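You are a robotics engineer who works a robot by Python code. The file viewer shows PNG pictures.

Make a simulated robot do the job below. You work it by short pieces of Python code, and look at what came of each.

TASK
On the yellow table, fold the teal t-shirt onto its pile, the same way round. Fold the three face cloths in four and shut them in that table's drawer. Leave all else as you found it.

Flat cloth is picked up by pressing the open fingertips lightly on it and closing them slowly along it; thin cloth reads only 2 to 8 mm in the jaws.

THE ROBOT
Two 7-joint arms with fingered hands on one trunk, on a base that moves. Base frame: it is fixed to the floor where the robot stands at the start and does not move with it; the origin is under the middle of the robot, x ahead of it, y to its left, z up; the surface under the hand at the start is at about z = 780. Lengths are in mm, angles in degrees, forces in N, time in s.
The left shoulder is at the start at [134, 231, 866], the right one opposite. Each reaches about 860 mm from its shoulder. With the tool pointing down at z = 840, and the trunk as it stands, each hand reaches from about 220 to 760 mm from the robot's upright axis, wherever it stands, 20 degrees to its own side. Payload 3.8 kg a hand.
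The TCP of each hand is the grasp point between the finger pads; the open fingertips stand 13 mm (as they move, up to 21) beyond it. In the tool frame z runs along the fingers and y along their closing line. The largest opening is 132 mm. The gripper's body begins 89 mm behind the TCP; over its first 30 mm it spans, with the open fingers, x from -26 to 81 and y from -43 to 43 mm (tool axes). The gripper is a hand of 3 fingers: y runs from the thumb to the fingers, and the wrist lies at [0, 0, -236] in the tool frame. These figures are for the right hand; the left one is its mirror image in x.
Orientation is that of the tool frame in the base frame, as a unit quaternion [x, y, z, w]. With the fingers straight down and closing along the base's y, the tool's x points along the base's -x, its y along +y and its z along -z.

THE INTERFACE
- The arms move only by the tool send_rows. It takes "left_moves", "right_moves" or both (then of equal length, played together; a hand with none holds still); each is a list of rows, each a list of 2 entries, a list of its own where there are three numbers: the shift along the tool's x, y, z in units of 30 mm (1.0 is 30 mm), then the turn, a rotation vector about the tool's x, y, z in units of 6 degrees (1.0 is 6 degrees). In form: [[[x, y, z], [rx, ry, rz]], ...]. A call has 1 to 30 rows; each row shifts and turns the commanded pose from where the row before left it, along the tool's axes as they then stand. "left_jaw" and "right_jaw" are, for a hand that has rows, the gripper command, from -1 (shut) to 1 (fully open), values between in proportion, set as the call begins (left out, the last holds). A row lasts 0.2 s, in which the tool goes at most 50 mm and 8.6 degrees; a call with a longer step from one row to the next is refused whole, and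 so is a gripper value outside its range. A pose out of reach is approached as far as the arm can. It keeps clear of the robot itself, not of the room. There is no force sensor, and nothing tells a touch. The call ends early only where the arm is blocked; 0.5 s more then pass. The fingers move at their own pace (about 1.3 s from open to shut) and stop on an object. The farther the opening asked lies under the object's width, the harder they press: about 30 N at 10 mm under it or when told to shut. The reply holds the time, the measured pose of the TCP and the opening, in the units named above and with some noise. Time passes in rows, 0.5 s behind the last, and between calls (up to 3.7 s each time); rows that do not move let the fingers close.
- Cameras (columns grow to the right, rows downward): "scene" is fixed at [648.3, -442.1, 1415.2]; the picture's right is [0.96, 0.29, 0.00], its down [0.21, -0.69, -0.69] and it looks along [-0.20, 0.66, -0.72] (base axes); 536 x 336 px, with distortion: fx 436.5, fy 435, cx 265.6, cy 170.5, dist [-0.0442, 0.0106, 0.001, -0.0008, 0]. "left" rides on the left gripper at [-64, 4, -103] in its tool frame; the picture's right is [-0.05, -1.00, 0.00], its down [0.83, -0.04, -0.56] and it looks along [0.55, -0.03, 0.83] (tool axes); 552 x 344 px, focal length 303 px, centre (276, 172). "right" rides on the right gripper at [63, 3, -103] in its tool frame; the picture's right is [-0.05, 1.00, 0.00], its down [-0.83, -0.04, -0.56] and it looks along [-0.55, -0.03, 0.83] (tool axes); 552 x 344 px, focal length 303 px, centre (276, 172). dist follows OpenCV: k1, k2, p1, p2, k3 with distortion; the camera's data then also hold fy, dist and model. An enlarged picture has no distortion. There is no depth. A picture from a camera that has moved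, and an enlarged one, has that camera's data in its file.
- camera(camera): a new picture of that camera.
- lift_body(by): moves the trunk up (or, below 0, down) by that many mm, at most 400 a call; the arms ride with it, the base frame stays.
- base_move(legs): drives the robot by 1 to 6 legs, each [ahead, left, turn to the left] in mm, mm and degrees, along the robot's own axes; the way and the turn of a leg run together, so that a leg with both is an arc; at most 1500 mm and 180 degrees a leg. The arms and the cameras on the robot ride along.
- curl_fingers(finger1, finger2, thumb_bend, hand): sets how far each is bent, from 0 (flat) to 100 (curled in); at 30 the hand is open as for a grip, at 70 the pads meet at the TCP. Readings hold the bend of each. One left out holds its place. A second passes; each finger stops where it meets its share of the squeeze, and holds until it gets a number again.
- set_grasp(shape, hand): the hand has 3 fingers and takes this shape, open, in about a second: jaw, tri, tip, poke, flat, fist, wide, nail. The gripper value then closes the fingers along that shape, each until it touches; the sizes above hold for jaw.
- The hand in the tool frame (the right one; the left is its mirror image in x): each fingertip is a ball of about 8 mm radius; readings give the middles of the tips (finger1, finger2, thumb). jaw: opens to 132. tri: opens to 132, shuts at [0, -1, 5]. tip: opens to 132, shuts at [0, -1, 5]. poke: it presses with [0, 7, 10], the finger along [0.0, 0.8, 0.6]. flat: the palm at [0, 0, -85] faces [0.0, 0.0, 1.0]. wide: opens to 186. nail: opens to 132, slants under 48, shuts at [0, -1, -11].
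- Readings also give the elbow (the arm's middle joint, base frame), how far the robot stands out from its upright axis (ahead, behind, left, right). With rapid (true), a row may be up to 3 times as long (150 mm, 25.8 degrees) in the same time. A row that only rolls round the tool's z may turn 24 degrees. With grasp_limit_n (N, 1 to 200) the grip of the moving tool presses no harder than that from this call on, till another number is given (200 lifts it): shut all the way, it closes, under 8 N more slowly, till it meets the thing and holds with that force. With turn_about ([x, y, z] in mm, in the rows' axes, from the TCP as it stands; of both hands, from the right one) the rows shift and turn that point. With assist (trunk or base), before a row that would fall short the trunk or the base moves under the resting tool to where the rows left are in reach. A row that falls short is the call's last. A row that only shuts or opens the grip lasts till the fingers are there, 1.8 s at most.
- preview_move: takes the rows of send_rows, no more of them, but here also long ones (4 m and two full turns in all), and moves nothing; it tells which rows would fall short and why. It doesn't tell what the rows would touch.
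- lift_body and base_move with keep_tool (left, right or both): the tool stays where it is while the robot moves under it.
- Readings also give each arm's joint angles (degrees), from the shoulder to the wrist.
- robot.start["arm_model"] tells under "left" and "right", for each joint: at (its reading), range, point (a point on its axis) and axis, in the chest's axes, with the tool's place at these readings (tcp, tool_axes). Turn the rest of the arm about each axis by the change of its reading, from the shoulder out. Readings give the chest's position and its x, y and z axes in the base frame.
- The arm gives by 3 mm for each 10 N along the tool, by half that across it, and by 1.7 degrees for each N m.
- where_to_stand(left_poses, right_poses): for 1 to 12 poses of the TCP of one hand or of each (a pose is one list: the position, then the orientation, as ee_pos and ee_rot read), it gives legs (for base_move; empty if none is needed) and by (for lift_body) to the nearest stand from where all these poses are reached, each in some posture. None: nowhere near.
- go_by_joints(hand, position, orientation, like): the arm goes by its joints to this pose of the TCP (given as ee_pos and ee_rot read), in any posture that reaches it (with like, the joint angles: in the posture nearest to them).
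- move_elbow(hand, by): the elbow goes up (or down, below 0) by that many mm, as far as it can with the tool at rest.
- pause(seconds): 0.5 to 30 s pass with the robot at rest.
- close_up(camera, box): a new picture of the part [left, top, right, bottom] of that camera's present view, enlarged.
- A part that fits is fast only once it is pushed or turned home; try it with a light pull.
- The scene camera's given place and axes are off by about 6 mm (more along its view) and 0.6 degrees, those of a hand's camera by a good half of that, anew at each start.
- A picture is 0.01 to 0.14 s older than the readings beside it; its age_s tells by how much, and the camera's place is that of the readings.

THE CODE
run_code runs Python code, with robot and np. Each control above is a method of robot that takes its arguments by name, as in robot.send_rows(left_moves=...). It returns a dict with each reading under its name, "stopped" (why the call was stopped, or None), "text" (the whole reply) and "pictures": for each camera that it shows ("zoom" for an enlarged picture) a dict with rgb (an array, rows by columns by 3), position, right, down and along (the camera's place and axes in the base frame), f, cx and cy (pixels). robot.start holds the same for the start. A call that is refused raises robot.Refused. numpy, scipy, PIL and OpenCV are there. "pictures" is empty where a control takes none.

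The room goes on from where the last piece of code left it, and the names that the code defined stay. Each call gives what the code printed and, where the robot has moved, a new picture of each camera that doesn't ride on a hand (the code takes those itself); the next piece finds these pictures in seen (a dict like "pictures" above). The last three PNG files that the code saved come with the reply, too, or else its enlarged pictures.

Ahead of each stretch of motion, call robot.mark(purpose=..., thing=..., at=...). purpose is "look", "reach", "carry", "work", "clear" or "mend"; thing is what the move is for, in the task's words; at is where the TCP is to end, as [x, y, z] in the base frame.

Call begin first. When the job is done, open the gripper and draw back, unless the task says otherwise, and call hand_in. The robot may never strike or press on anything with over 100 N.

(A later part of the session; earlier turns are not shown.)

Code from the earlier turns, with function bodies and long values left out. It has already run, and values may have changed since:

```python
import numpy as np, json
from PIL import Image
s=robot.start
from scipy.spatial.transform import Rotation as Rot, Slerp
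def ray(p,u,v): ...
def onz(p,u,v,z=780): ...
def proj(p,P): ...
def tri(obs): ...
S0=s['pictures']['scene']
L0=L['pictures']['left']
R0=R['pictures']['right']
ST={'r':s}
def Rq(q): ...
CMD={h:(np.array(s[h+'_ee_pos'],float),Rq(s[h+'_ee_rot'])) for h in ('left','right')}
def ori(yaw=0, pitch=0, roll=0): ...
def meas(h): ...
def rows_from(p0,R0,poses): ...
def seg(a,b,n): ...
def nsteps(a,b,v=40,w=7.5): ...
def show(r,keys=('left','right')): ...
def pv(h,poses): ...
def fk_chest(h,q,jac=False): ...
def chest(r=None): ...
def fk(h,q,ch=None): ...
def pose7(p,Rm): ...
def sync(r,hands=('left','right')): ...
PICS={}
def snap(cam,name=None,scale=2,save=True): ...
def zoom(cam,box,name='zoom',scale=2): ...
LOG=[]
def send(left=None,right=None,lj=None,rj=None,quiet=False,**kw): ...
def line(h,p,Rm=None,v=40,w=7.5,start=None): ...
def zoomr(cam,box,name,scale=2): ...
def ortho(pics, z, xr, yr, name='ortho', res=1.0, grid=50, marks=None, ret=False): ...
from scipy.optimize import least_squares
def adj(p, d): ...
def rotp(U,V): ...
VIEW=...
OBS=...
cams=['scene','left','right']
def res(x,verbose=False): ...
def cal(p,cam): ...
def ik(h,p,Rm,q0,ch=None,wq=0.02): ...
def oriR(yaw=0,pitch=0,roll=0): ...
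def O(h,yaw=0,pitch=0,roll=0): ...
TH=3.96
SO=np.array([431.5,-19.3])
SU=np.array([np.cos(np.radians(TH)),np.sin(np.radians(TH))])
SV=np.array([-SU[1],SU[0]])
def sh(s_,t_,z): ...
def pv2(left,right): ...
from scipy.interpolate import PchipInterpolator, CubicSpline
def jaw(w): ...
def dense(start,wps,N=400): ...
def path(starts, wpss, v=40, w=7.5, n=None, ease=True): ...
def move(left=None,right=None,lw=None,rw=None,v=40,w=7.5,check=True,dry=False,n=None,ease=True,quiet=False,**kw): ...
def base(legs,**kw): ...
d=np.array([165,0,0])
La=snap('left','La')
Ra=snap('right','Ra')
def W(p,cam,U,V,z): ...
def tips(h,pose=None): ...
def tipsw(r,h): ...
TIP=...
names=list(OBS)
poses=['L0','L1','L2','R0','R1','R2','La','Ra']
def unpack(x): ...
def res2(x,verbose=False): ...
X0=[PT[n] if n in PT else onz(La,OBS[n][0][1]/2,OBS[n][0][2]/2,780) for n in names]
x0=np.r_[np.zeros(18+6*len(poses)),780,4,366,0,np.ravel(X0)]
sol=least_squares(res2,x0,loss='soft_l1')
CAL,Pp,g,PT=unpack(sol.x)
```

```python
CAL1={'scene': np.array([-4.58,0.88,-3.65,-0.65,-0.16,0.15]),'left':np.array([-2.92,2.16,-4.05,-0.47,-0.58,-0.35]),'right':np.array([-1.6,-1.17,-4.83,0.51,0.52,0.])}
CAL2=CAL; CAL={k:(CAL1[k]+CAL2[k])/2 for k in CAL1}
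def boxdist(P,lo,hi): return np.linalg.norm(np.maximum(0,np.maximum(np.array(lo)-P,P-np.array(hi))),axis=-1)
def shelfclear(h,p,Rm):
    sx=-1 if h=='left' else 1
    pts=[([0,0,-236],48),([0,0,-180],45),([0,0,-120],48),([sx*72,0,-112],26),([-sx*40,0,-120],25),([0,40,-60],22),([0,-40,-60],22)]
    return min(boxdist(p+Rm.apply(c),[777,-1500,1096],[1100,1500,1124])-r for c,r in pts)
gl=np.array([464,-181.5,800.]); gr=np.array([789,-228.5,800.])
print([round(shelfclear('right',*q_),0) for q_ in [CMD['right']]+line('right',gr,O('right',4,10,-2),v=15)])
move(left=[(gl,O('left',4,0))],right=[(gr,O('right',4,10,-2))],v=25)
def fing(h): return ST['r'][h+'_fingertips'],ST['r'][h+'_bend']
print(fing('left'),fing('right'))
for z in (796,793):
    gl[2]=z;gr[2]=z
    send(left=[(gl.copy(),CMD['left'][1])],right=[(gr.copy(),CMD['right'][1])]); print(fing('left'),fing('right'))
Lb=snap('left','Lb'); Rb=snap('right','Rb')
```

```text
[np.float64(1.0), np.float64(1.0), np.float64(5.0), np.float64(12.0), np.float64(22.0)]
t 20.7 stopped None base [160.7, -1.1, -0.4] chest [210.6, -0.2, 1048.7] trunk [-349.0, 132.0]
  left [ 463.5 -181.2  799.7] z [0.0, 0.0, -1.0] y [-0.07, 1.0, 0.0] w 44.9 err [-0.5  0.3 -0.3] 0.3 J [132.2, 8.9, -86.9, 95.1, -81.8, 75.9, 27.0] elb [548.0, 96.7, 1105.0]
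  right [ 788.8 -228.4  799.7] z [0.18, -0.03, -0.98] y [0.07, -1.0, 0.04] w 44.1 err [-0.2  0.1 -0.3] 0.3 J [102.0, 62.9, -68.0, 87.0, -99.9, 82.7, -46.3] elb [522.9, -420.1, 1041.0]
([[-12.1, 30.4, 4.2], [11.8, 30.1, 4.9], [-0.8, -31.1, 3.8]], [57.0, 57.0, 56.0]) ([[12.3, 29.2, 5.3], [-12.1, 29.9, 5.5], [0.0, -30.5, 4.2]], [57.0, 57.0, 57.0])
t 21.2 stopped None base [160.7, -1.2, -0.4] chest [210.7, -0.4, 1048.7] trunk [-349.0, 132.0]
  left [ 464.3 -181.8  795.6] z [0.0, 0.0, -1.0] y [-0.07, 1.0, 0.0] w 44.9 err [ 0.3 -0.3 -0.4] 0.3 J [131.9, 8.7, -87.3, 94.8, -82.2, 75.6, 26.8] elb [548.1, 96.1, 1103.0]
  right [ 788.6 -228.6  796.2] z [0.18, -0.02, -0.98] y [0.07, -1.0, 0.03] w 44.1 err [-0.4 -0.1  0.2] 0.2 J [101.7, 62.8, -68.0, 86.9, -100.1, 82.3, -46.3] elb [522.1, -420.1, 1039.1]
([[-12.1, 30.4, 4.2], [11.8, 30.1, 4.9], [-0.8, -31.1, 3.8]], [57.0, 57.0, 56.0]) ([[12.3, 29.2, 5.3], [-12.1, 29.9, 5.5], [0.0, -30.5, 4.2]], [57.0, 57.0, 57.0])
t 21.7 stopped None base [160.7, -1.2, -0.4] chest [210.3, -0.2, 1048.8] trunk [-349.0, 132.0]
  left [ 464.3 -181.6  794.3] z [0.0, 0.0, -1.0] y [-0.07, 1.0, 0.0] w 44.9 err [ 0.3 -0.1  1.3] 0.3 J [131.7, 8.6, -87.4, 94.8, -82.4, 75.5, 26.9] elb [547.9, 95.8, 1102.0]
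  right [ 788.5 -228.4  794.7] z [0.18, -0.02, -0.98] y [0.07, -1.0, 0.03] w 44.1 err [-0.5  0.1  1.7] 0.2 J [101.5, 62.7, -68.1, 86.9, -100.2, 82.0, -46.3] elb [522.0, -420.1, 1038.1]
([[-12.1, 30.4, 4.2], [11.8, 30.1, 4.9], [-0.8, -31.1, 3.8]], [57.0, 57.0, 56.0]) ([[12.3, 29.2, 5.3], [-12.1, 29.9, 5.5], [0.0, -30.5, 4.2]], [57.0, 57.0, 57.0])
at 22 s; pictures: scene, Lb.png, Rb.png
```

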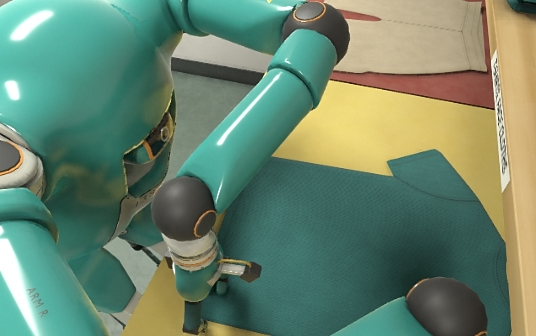

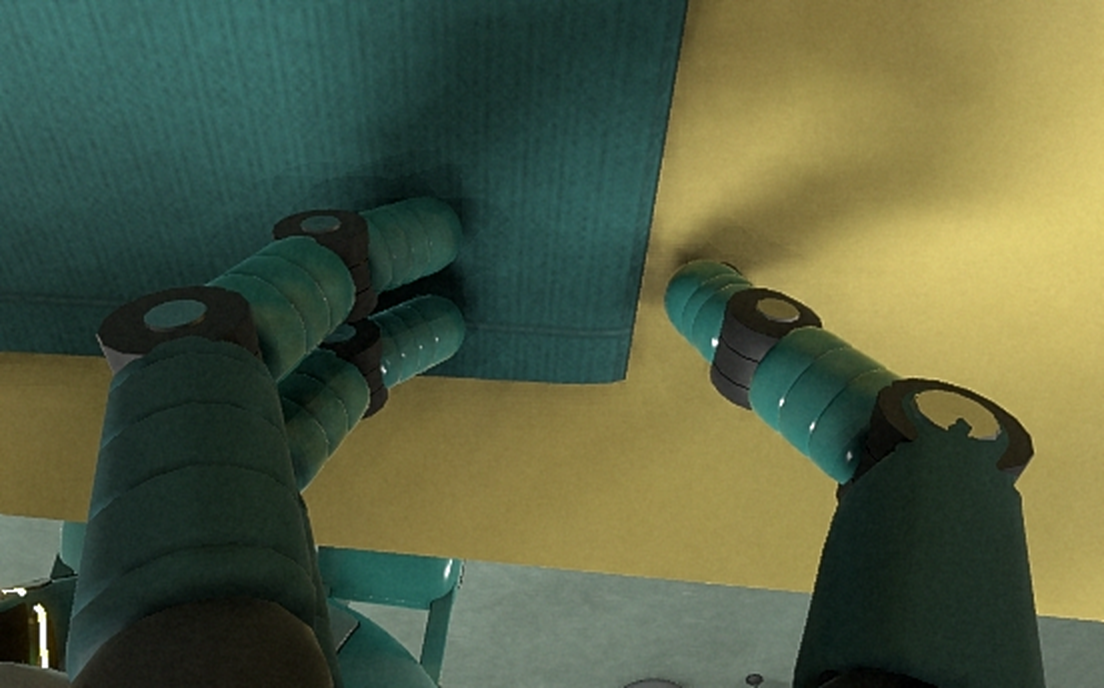

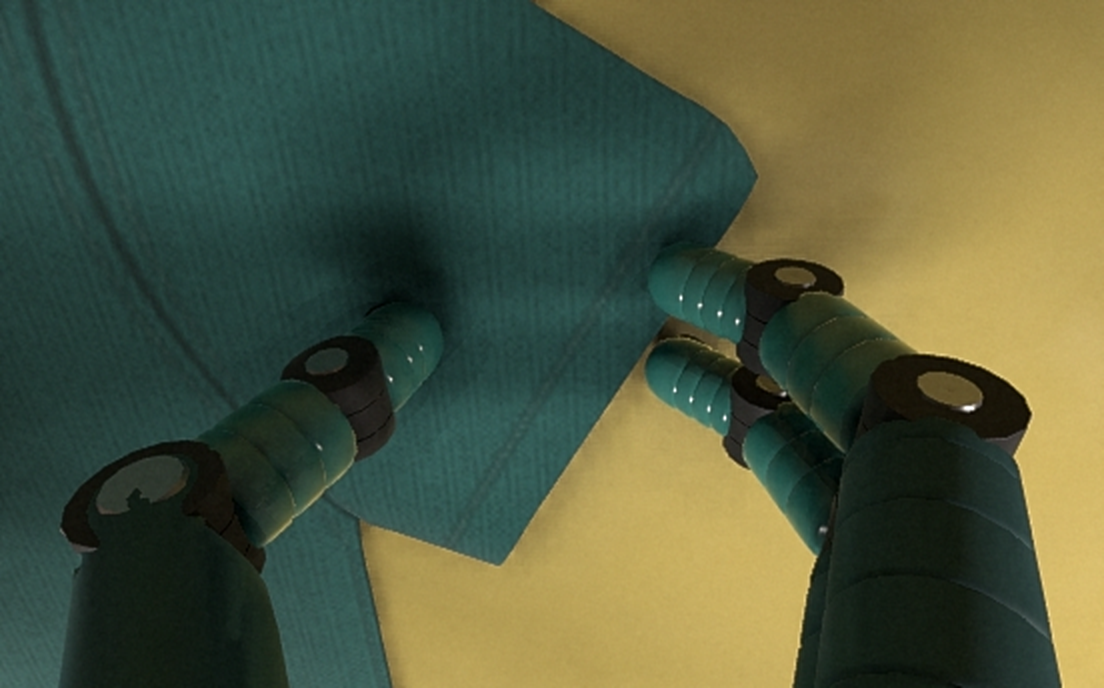

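```python
def pinch(hands,w0,shift={},steps=3,dz=0,quiet=True):
    P0={h:CMD[h] for h in hands}
    for i in range(1,steps+1):
        f=i/steps; w=w0*(1-f); a={}
        for h in hands:
            a[h]=[(P0[h][0]+np.array(shift.get(h,[0,0,0]),float)*f+[0,0,dz*f],P0[h][1])]; a[h[0]+'j']=jaw(w) if i<steps else -1
            if i==steps: a[h]=a[h]*2
        r=send(**a,quiet=quiet and i<steps)
        print([(h,r[h+'_width'],(np.array(r[h+'_ee_pos'])-CMD[h][0]).round(1).tolist()) for h in hands])
    for h in hands: print(h,fing(h))
robot.mark(purpose='work',thing="the t-shirt's right side",at=[463,-168,793])
pinch(['left','right'],44,{'left':np.r_[SV*14,0],'right':np.r_[SV*14,0]})
Lb=snap('left','Lb'); Rb=snap('right','Rb')
```

```text
[('left', 35.1, [-0.2, -0.4, 1.0]), ('right', 34.3, [-0.4, -0.4, 1.6])]
[('left', 16.0, [-0.5, -0.2, -0.7]), ('right', 13.3, [-0.3, 0.2, 0.1])]
t 24.0 stopped None base [160.7, -1.2, -0.4] chest [210.4, -0.2, 1048.7] trunk [-349.0, 132.0]
  left [ 463.3 -168.   795.1] z [0.0, -0.0, -1.0] y [-0.07, 1.0, -0.0] w 0.0 err [ 0.3 -0.5  2.1] 0.4 J [131.5, 10.9, -87.5, 98.3, -82.8, 75.1, 28.2] elb [553.1, 108.0, 1104.0]
  right [ 788.2 -214.4  794.3] z [0.18, -0.02, -0.98] y [0.07, -1.0, 0.03] w 2.3 err [0.2 0.1 1.3] 0.2 J [102.0, 61.1, -68.3, 86.9, -100.7, 82.5, -44.6] elb [526.9, -413.0, 1035.9]
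[('left', 0.0, [0.3, -0.5, 2.1]), ('right', 2.3, [0.2, 0.1, 1.3])]
left ([[-12.1, 5.8, 6.4], [12.0, 6.7, 4.4], [0.5, -6.7, 3.9]], [71.0, 71.0, 70.0])
right ([[12.1, 2.3, 2.3], [-11.9, 5.9, 2.3], [-0.2, -0.1, -0.8]], [73.0, 71.0, 75.0])
at 25 s; pictures: scene, Lb.png, Rb.png
```

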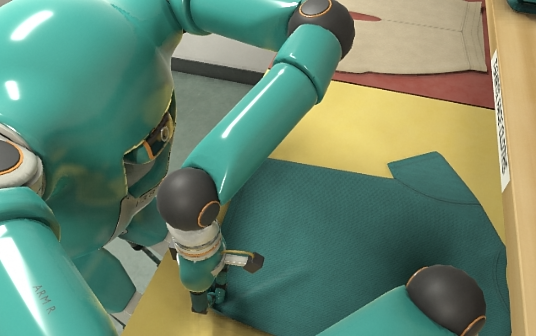

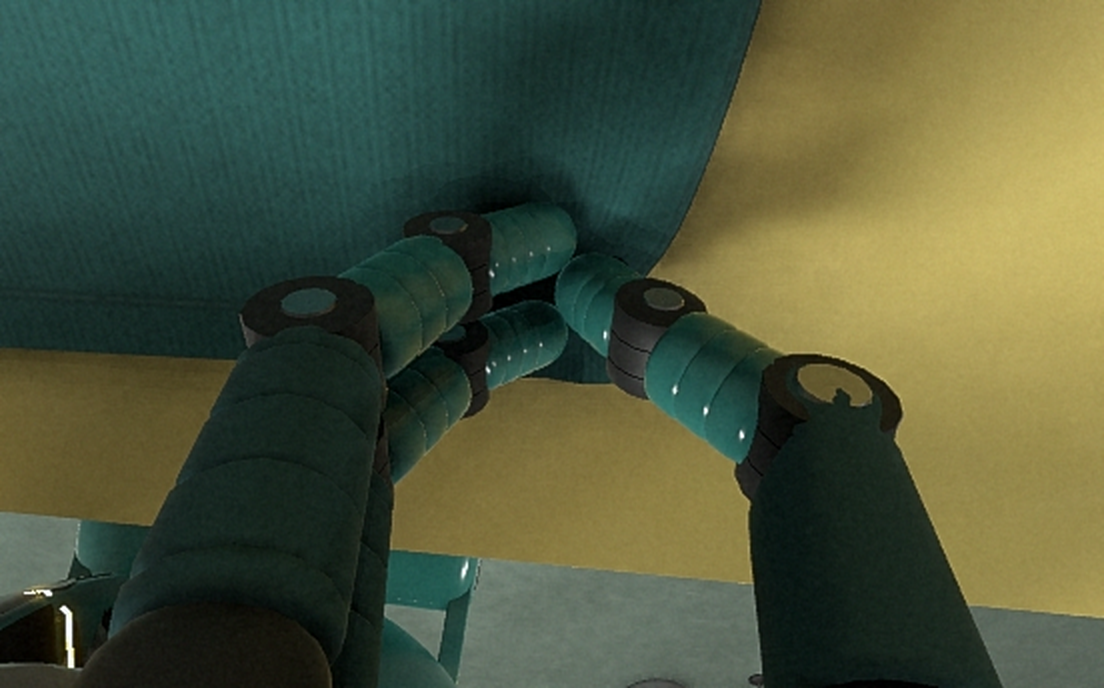

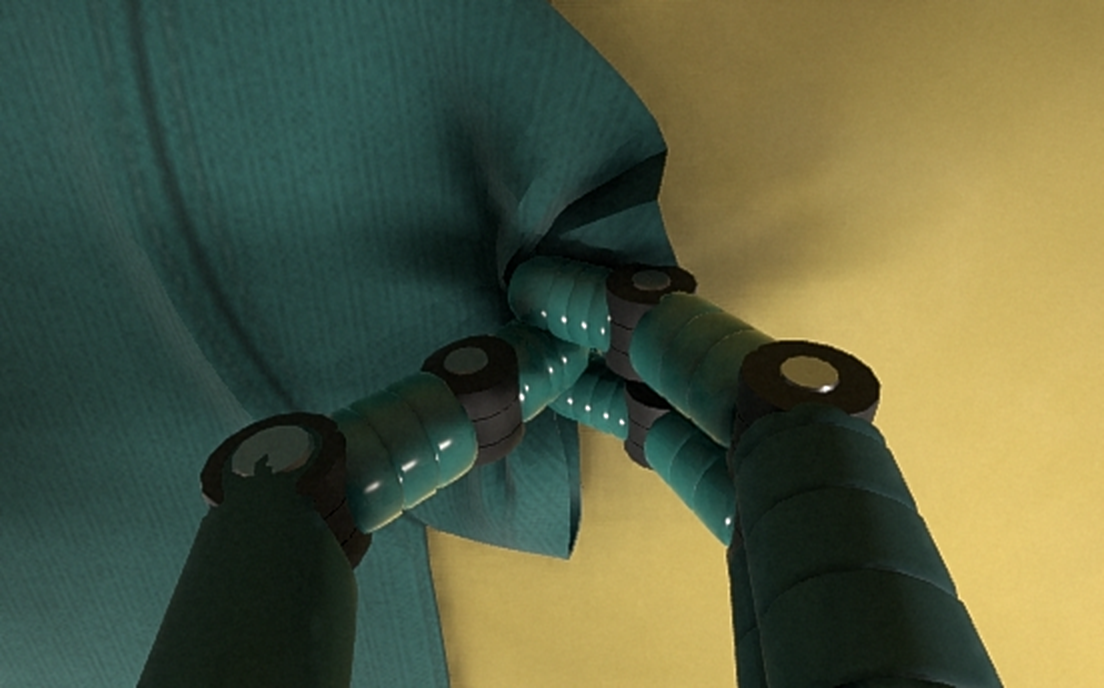

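```python
def bright(name,g=0.6):
    a=np.array(Image.open(name+'.png')).astype(float)/255; Image.fromarray((a**g*255).astype('u1')).save(name+'.png')
zoom('left',[200,80,380,200],'z1'); bright('z1'); zoom('right',[200,60,400,240],'z2'); bright('z2'); zoom('scene',[160,260,280,336],'z3'); bright('z3')
for r in LOG[-3:]: print(r['left_fingertips'],r['right_fingertips'])
```

```text
[[-12.4, 24.6, 4.0], [11.9, 25.6, 5.4], [-0.4, -26.5, 4.2]] [[12.3, 24.2, 4.7], [-12.0, 25.1, 4.6], [-0.1, -25.8, 4.4]]
[[-12.1, 5.7, -0.6], [12.3, 5.2, -1.1], [0.0, 0.9, -5.7]] [[12.0, 3.8, -0.1], [-11.5, 7.8, 1.5], [-0.5, -1.9, -3.1]]
[[-12.1, 5.8, 6.4], [12.0, 6.7, 4.4], [0.5, -6.7, 3.9]] [[12.1, 2.3, 2.3], [-11.9, 5.9, 2.3], [-0.2, -0.1, -0.8]]
at 25 s; pictures: z1.png, z2.png, z3.png
```

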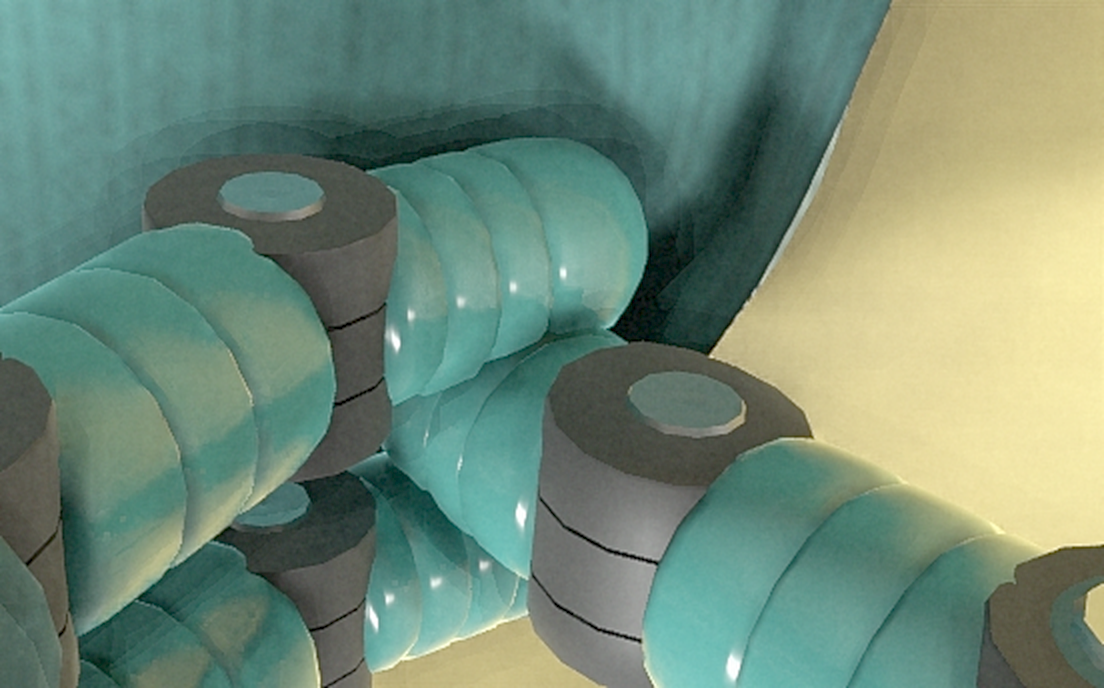

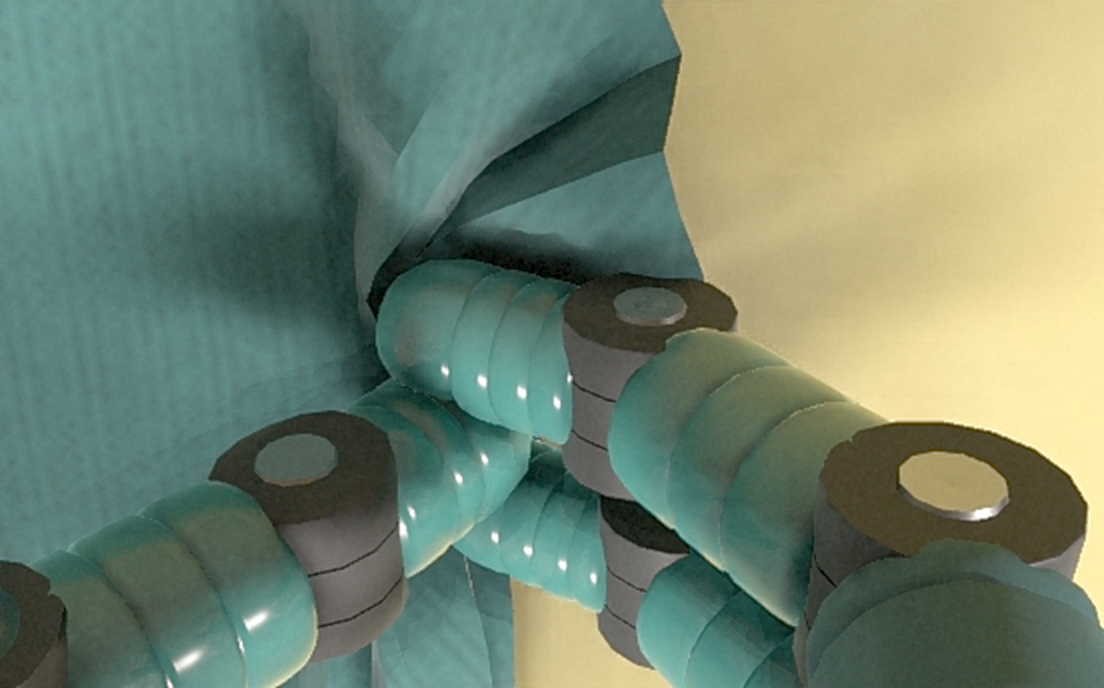

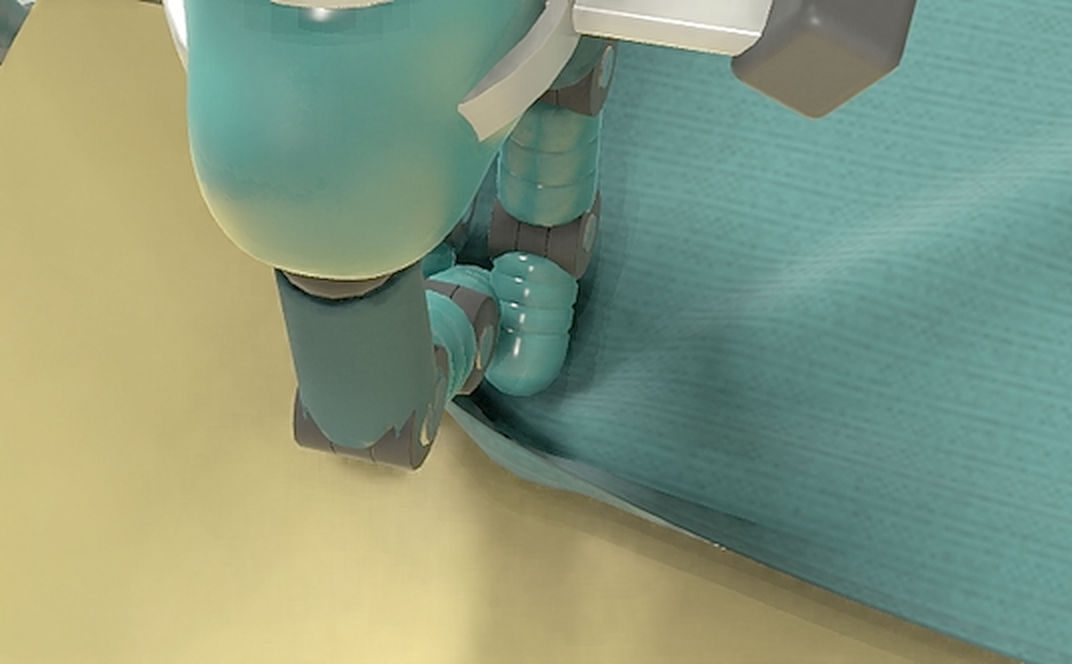

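```python
pl=CMD['left'][0]+np.r_[SV*4,20]; pr=CMD['right'][0]+np.r_[SV*4,24]
move(left=[(pl,O('left',4,0))],right=[(pr,O('right',4,15,-2))],v=12)
print(fing('left'),fing('right'))
snap('left','z1'); bright('z1'); snap('right','z2'); bright('z2'); zoom('scene',[160,240,320,336],'z3'); bright('z3')
```

```text
t 26.1 stopped None base [160.7, -1.1, -0.4] chest [210.6, -0.3, 1048.7] trunk [-349.0, 132.0]
  left [ 462.9 -163.5  813.1] z [0.0, 0.0, -1.0] y [-0.07, 1.0, -0.0] w 0.0 err [0.1 0.  0.1] 0.3 J [132.8, 12.4, -85.9, 99.5, -81.2, 76.5, 28.2] elb [554.2, 113.0, 1114.9]
  right [ 788.1 -210.7  817.5] z [0.26, -0.02, -0.97] y [0.06, -1.0, 0.03] w 2.0 err [ 0.3 -0.2  0.5] 0.1 J [102.7, 63.9, -67.1, 92.8, -103.2, 81.5, -40.8] elb [519.8, -424.3, 1046.0]
([[-12.7, -2.9, 3.5], [12.3, -2.2, 2.7], [0.2, 1.1, 1.2]], [74.0, 74.0, 79.0]) ([[12.0, 0.6, 2.2], [-11.9, 5.9, 2.3], [-0.2, -0.1, -0.8]], [73.0, 71.0, 75.0])
at 28 s; pictures: scene, z1.png, z2.png, z3.png
```

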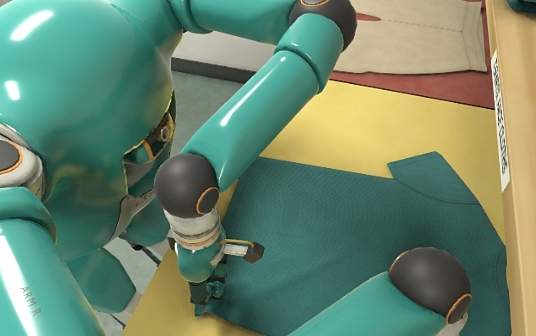

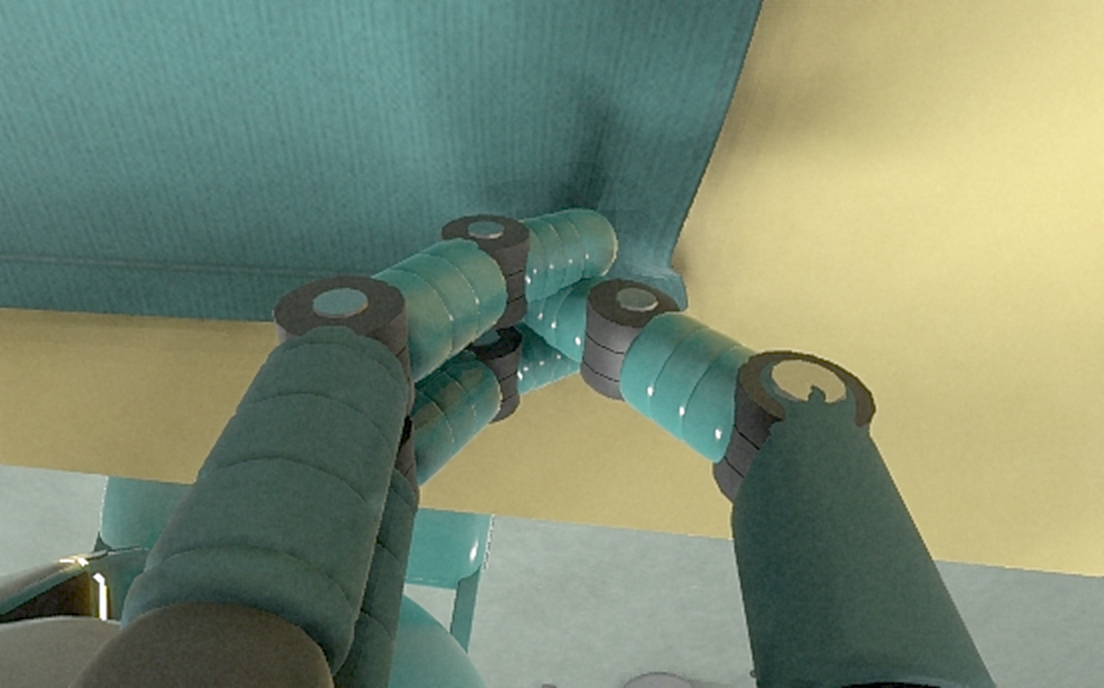

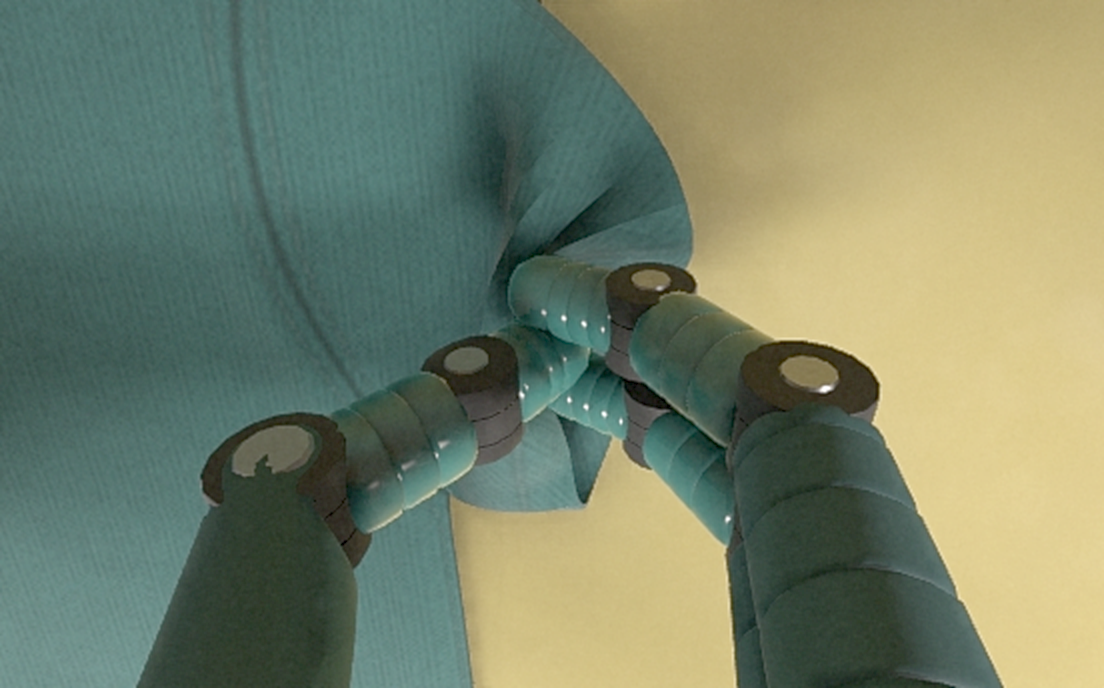

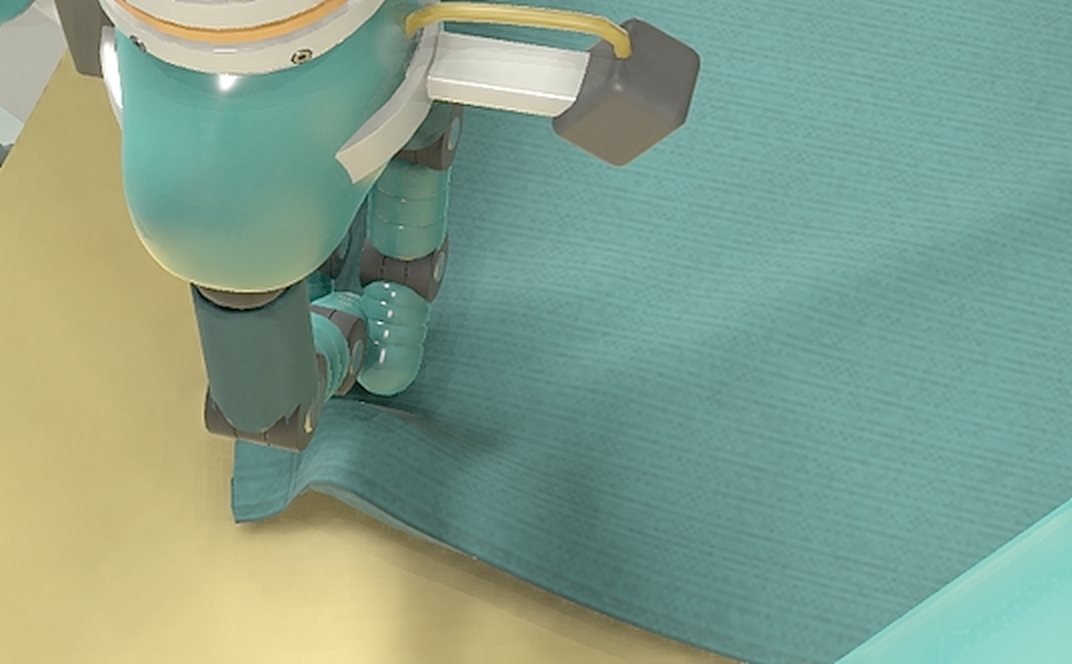

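```python
Lc=PICS['z1']
print('corner region',W(Lc,'left',686,305,783),W(Lc,'left',672,262,790),W(Lc,'left',761,0,783),W(Lc,'left',0,308,783),W(Lc,'left',270,321,783))
print(W(PICS['z3'],'scene',237,522,783),W(PICS['z3'],'scene',475,558,783),W(S0,'scene',375,631,783))
```

```text
corner region [ 449.4 -197.6  783. ] [ 464.6 -189.1  790. ] [ 521.1 -195.1  783. ] [424.1 -12.2 783. ] [429.5 -85.4 783. ]
[ 451.9 -198.5  783. ] [ 506.8 -190.6  783. ] [ 440.  -200.7  783. ]
at 28 s; pictures: none, as the robot has not moved
```

```python
robot.mark(purpose='mend',thing="the t-shirt's right hem corner",at=[482,-170,792])
move(left=[([478,-168,815],O('left',-50,0)),([482,-170,792.5],O('left',-55,0))],lw=50,v=14,w=8)
print(fing('left'))
snap('left','z1'); bright('z1')
r=send(left=[CMD['left']]*3,lj=-1); print(fing('left'))
snap('left','z2'); bright('z2'); zoom('scene',[160,240,320,336],'z3'); bright('z3')
```

```text
t 30.7 stopped None base [160.7, -1.1, -0.4] chest [210.3, -0.0, 1048.3] trunk [-349.0, 132.0]
  left [ 481.4 -170.1  795. ] z [-0.0, -0.0, -1.0] y [0.82, 0.57, -0.0] w 50.3 err [-0.6 -0.1  2.5] 0.3 J [128.8, 11.3, -85.6, 95.3, -84.2, 78.0, -34.7] elb [557.0, 112.9, 1089.8]
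([[-11.7, 33.3, 5.4], [12.1, 33.3, 4.5], [-0.2, -34.3, 4.2]], [55.0, 55.0, 55.0])
t 31.8 stopped None base [160.7, -1.2, -0.4] chest [210.5, -0.1, 1048.2] trunk [-349.0, 132.0]
  left [ 481.7 -170.3  795. ] z [-0.0, -0.0, -1.0] y [0.82, 0.57, -0.0] w 32.0 err [-0.3 -0.3  2.5] 0.3 J [128.8, 11.3, -85.6, 95.3, -84.2, 77.9, -34.7] elb [557.0, 112.9, 1089.8]
([[-12.9, 24.5, 5.0], [12.5, 21.9, 6.1], [0.6, -23.0, 3.9]], [60.0, 61.0, 60.0])
at 33 s; pictures: scene, z1.png, z2.png, z3.png
```

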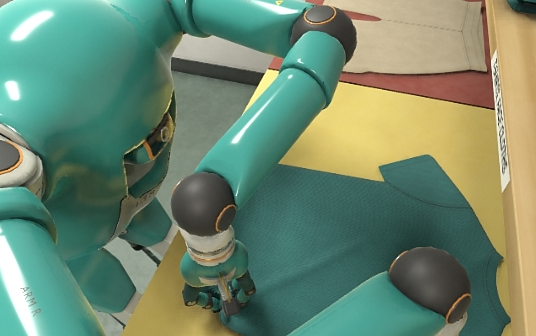

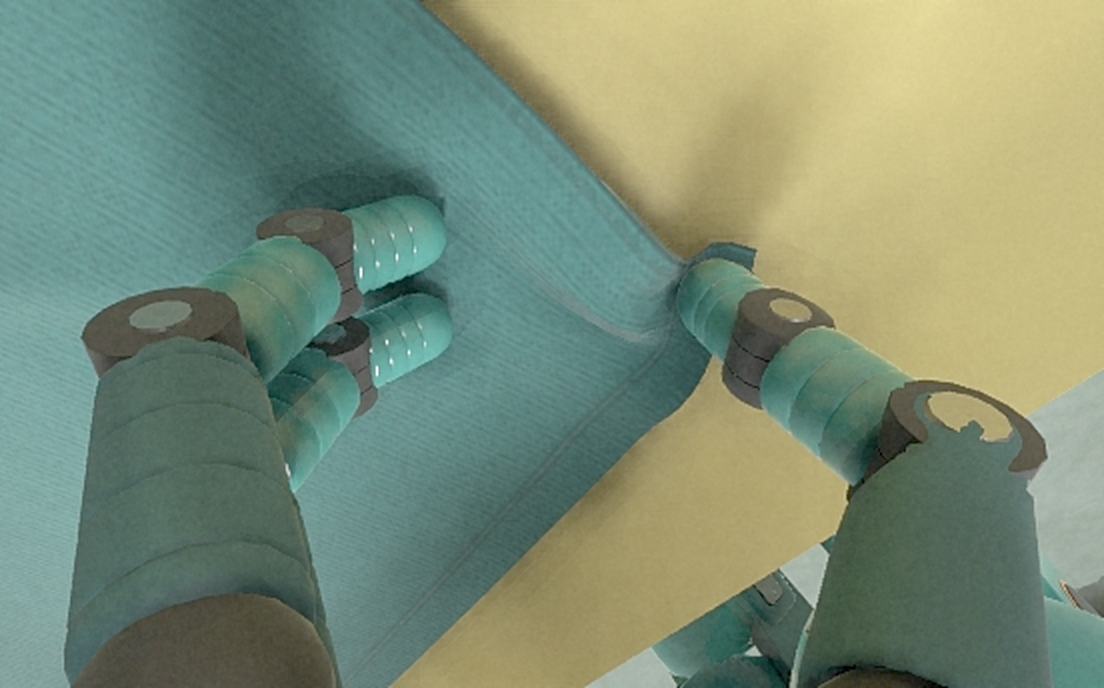

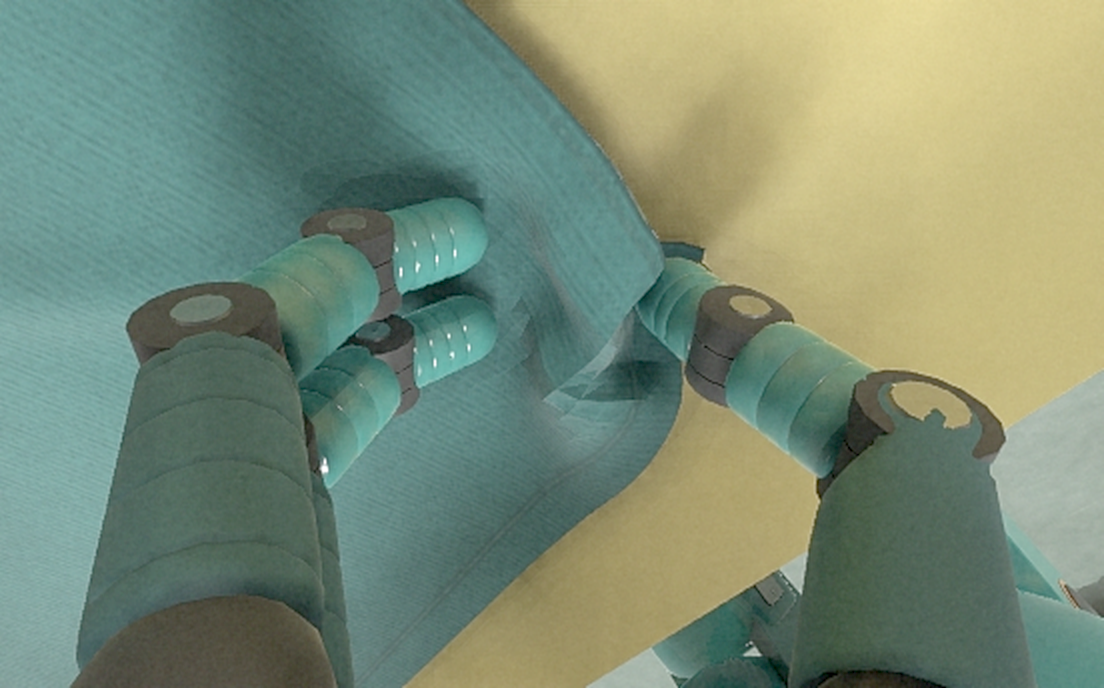

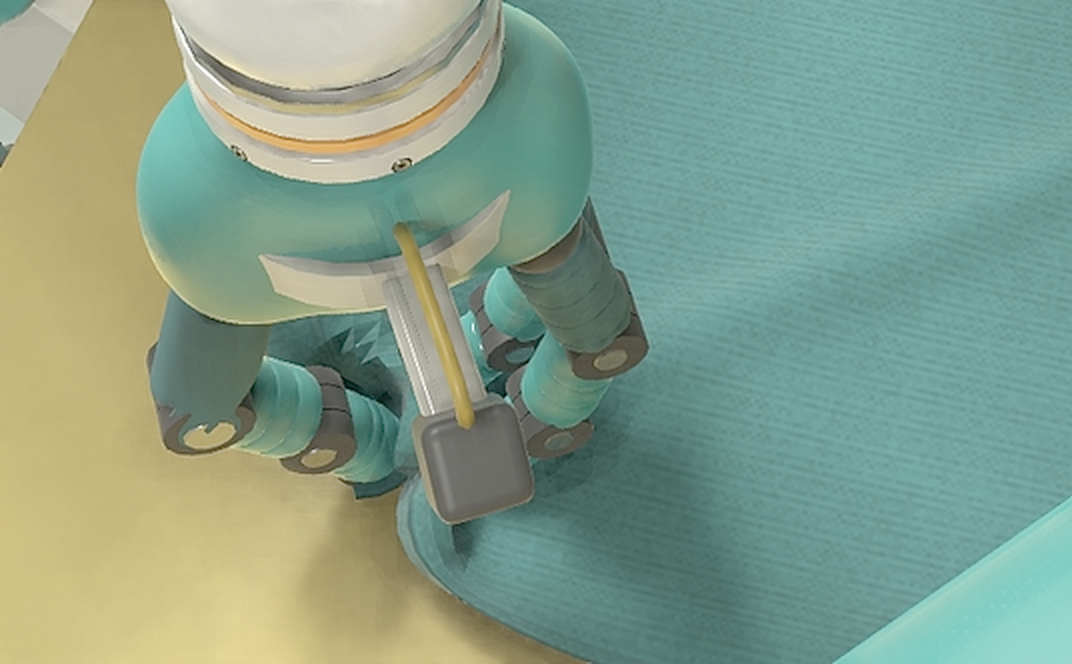

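```python
p,Rm=CMD['left']; yv=Rm.apply([0,1,0])
r=send(left=[(p+yv*3+[0,0,1.2],Rm),(p+yv*8+[0,0,1.8],Rm),(p+yv*10+[0,0,1.8],Rm),(p+yv*10+[0,0,1.8],Rm)]); print(fing('left'))
snap('left','z2'); bright('z2'); zoom('scene',[160,240,320,336],'z3'); bright('z3')
```

```text
t 35.0 stopped None base [160.7, -1.2, -0.4] chest [210.6, -0.3, 1048.2] trunk [-349.0, 132.0]
  left [ 489.9 -164.5  795.8] z [0.0, 0.0, -1.0] y [0.82, 0.57, 0.0] w 0.0 err [-0.3 -0.2  1.5] 0.3 J [128.6, 12.6, -85.7, 95.6, -84.2, 78.1, -35.7] elb [560.0, 120.1, 1090.9]
([[-11.8, 5.4, 4.3], [12.1, 4.1, 6.2], [0.2, -7.7, 4.4]], [71.0, 71.0, 70.0])
at 35 s; pictures: scene, z2.png, z3.png
```

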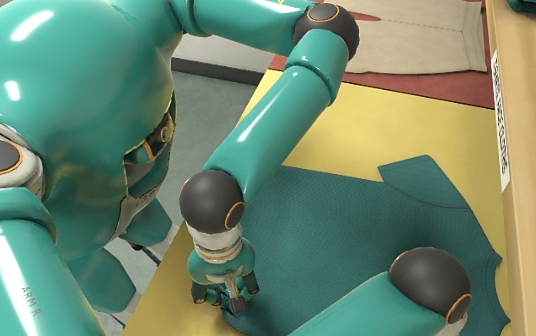

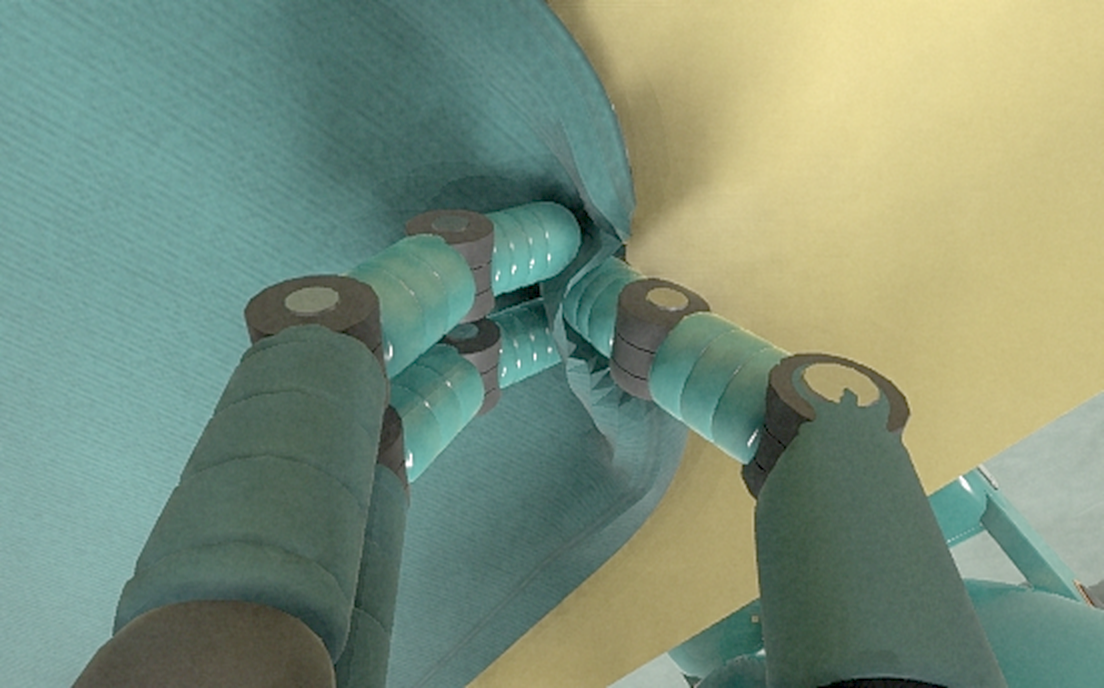

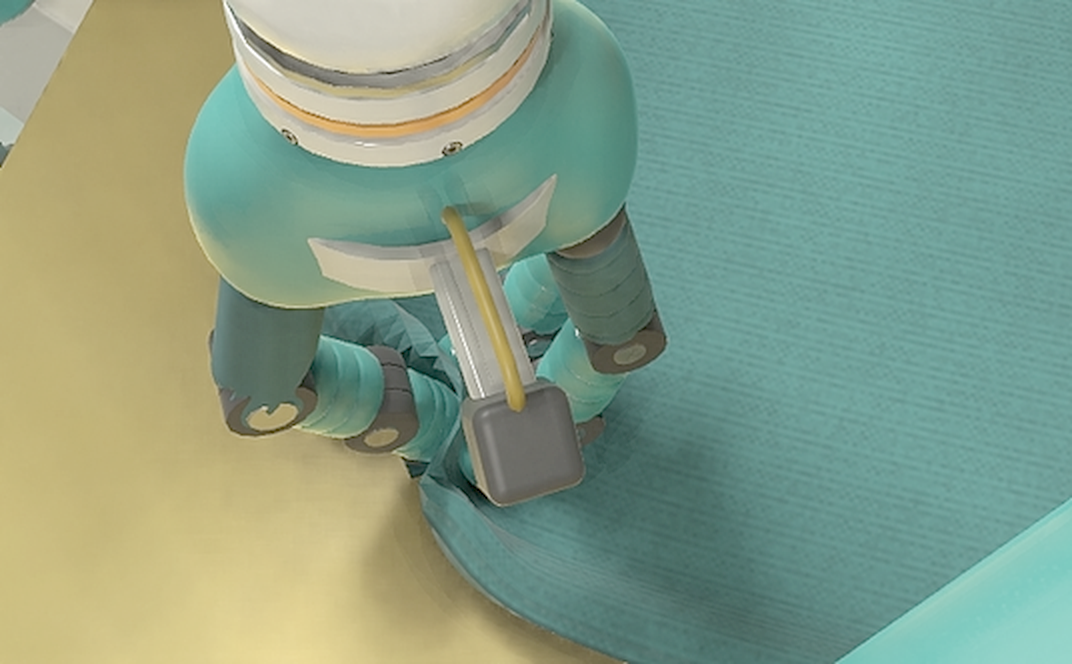

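```python
Sx=snap('scene','Sx'); ortho([cal(Sx,'scene'),cal(S0,'scene')],785,(340,980),(-260,340),'o1',res=1.0)
Zx=zoom('scene',[356,140,536,336],'z1'); bright('z1')
```

```text
at 35 s; pictures: Sx.png, o1.png, z1.png
```

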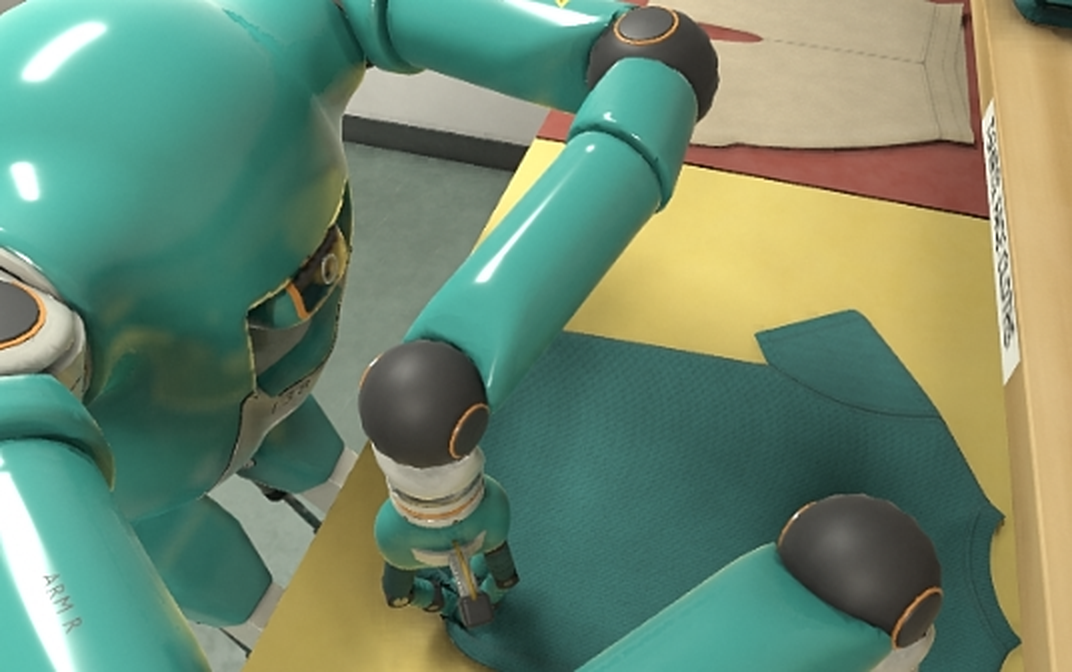

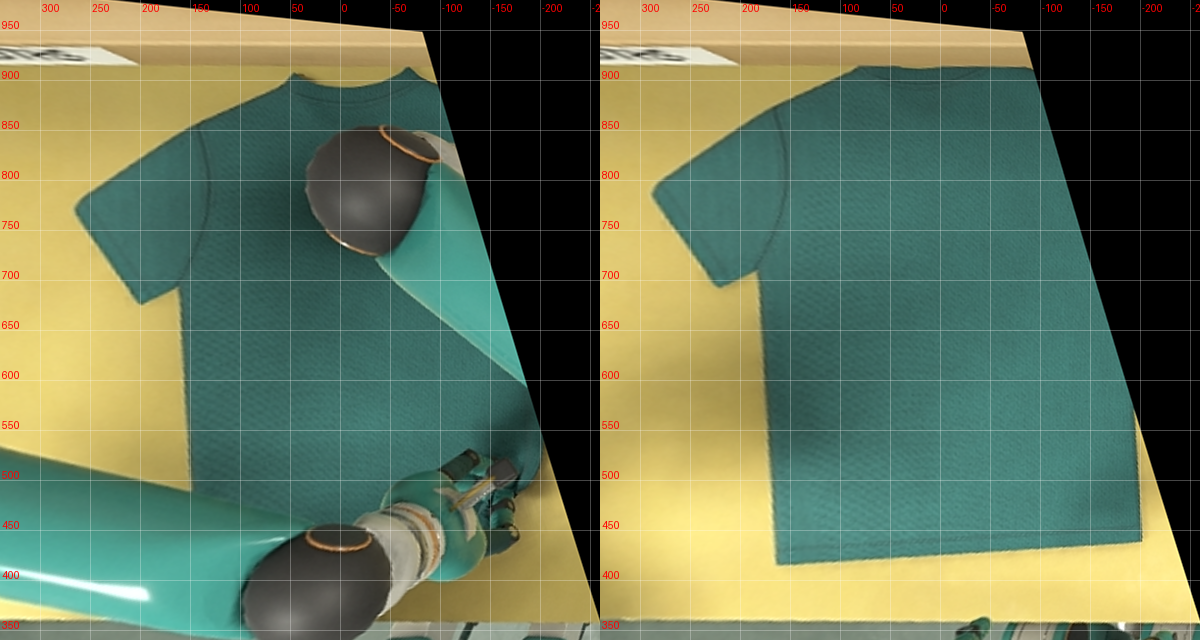

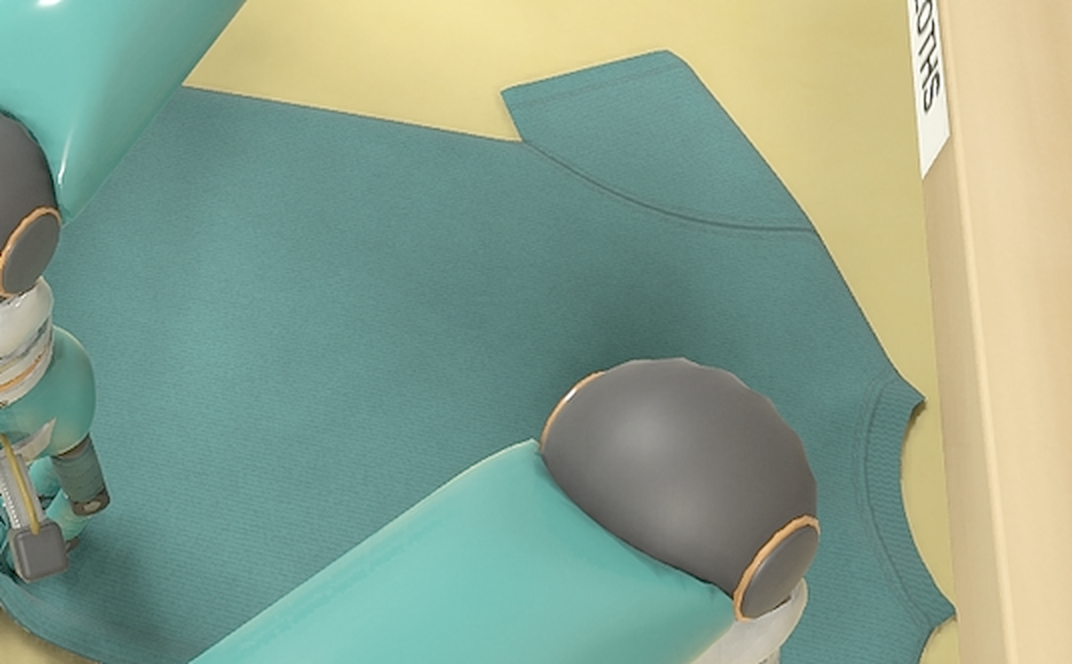

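```python
def setframe(o,th):
    global SO,SU,SV,TH
    TH=th; SO=np.array(o,float); SU=np.array([np.cos(np.radians(th)),np.sin(np.radians(th))]); SV=np.array([-SU[1],SU[0]])
setframe([412,-40],3.3)
def rs(a,Rm): return Rot.from_rotvec(np.r_[SU,0]*np.radians(a))*Rm
RL=CMD['left'][1]
Lw=[(sh(71,-124,815),rs(-8,RL)),(sh(71,-100,836),rs(-18,RL)),(sh(71,-76,830),rs(-28,RL)),(sh(71,-60,815),rs(-35,RL))]
Rw=[(sh(358,-170,862),O('right',4,26,-5)),(sh(352,-97,890),O('right',4,30,-12)),(sh(350,-25,866),O('right',4,28,-20)),(sh(350,14,820),O('right',4,22,-25))]
P=path([CMD['left'],CMD['right']],[Lw,Rw],v=22); print([round(shelfclear('right',*q_)) for q_ in P[1]])
robot.mark(purpose='work',thing="the t-shirt's right side",at=Rw[-1][0].tolist())
move(Lw,Rw,v=22); print(fing('left'),fing('right'))
snap('left','z1'); bright('z1'); snap('right','z2'); bright('z2'); snap('scene','z3'); bright('z3',.8)
```

```text
[26, 38, 57, 60, 56, 51, 49, 54, 61, 71, 78, 77, 79, 81]
t 38.3 stopped None base [160.7, -1.2, -0.4] chest [210.4, -0.2, 1049.3] trunk [-349.0, 132.0]
  left [486.5 -96.1 815.6] z [0.04, -0.57, -0.82] y [0.82, 0.48, -0.3] w 0.0 err [ 0.2 -0.3  0.6] 0.1 J [110.7, 45.5, -81.6, 134.0, -116.0, 53.5, -24.4] elb [569.1, 323.1, 1043.0]
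  right [760.   -6.1 820.6] z [0.37, -0.4, -0.84] y [-0.09, -0.92, 0.39] w 1.6 err [-0.6 -0.2  0.6] 0.2 J [118.8, 23.6, -82.3, 75.5, -115.0, 101.4, -13.1] elb [578.0, -194.0, 1054.2]
([[-11.8, 5.4, 4.3], [12.1, 4.1, 6.2], [0.2, -7.7, 4.4]], [71.0, 71.0, 70.0]) ([[12.0, 0.6, 2.2], [-11.9, 5.1, 2.7], [-0.2, -0.1, -0.8]], [73.0, 72.0, 75.0])
at 40 s; pictures: scene, z1.png, z2.png, z3.png
```

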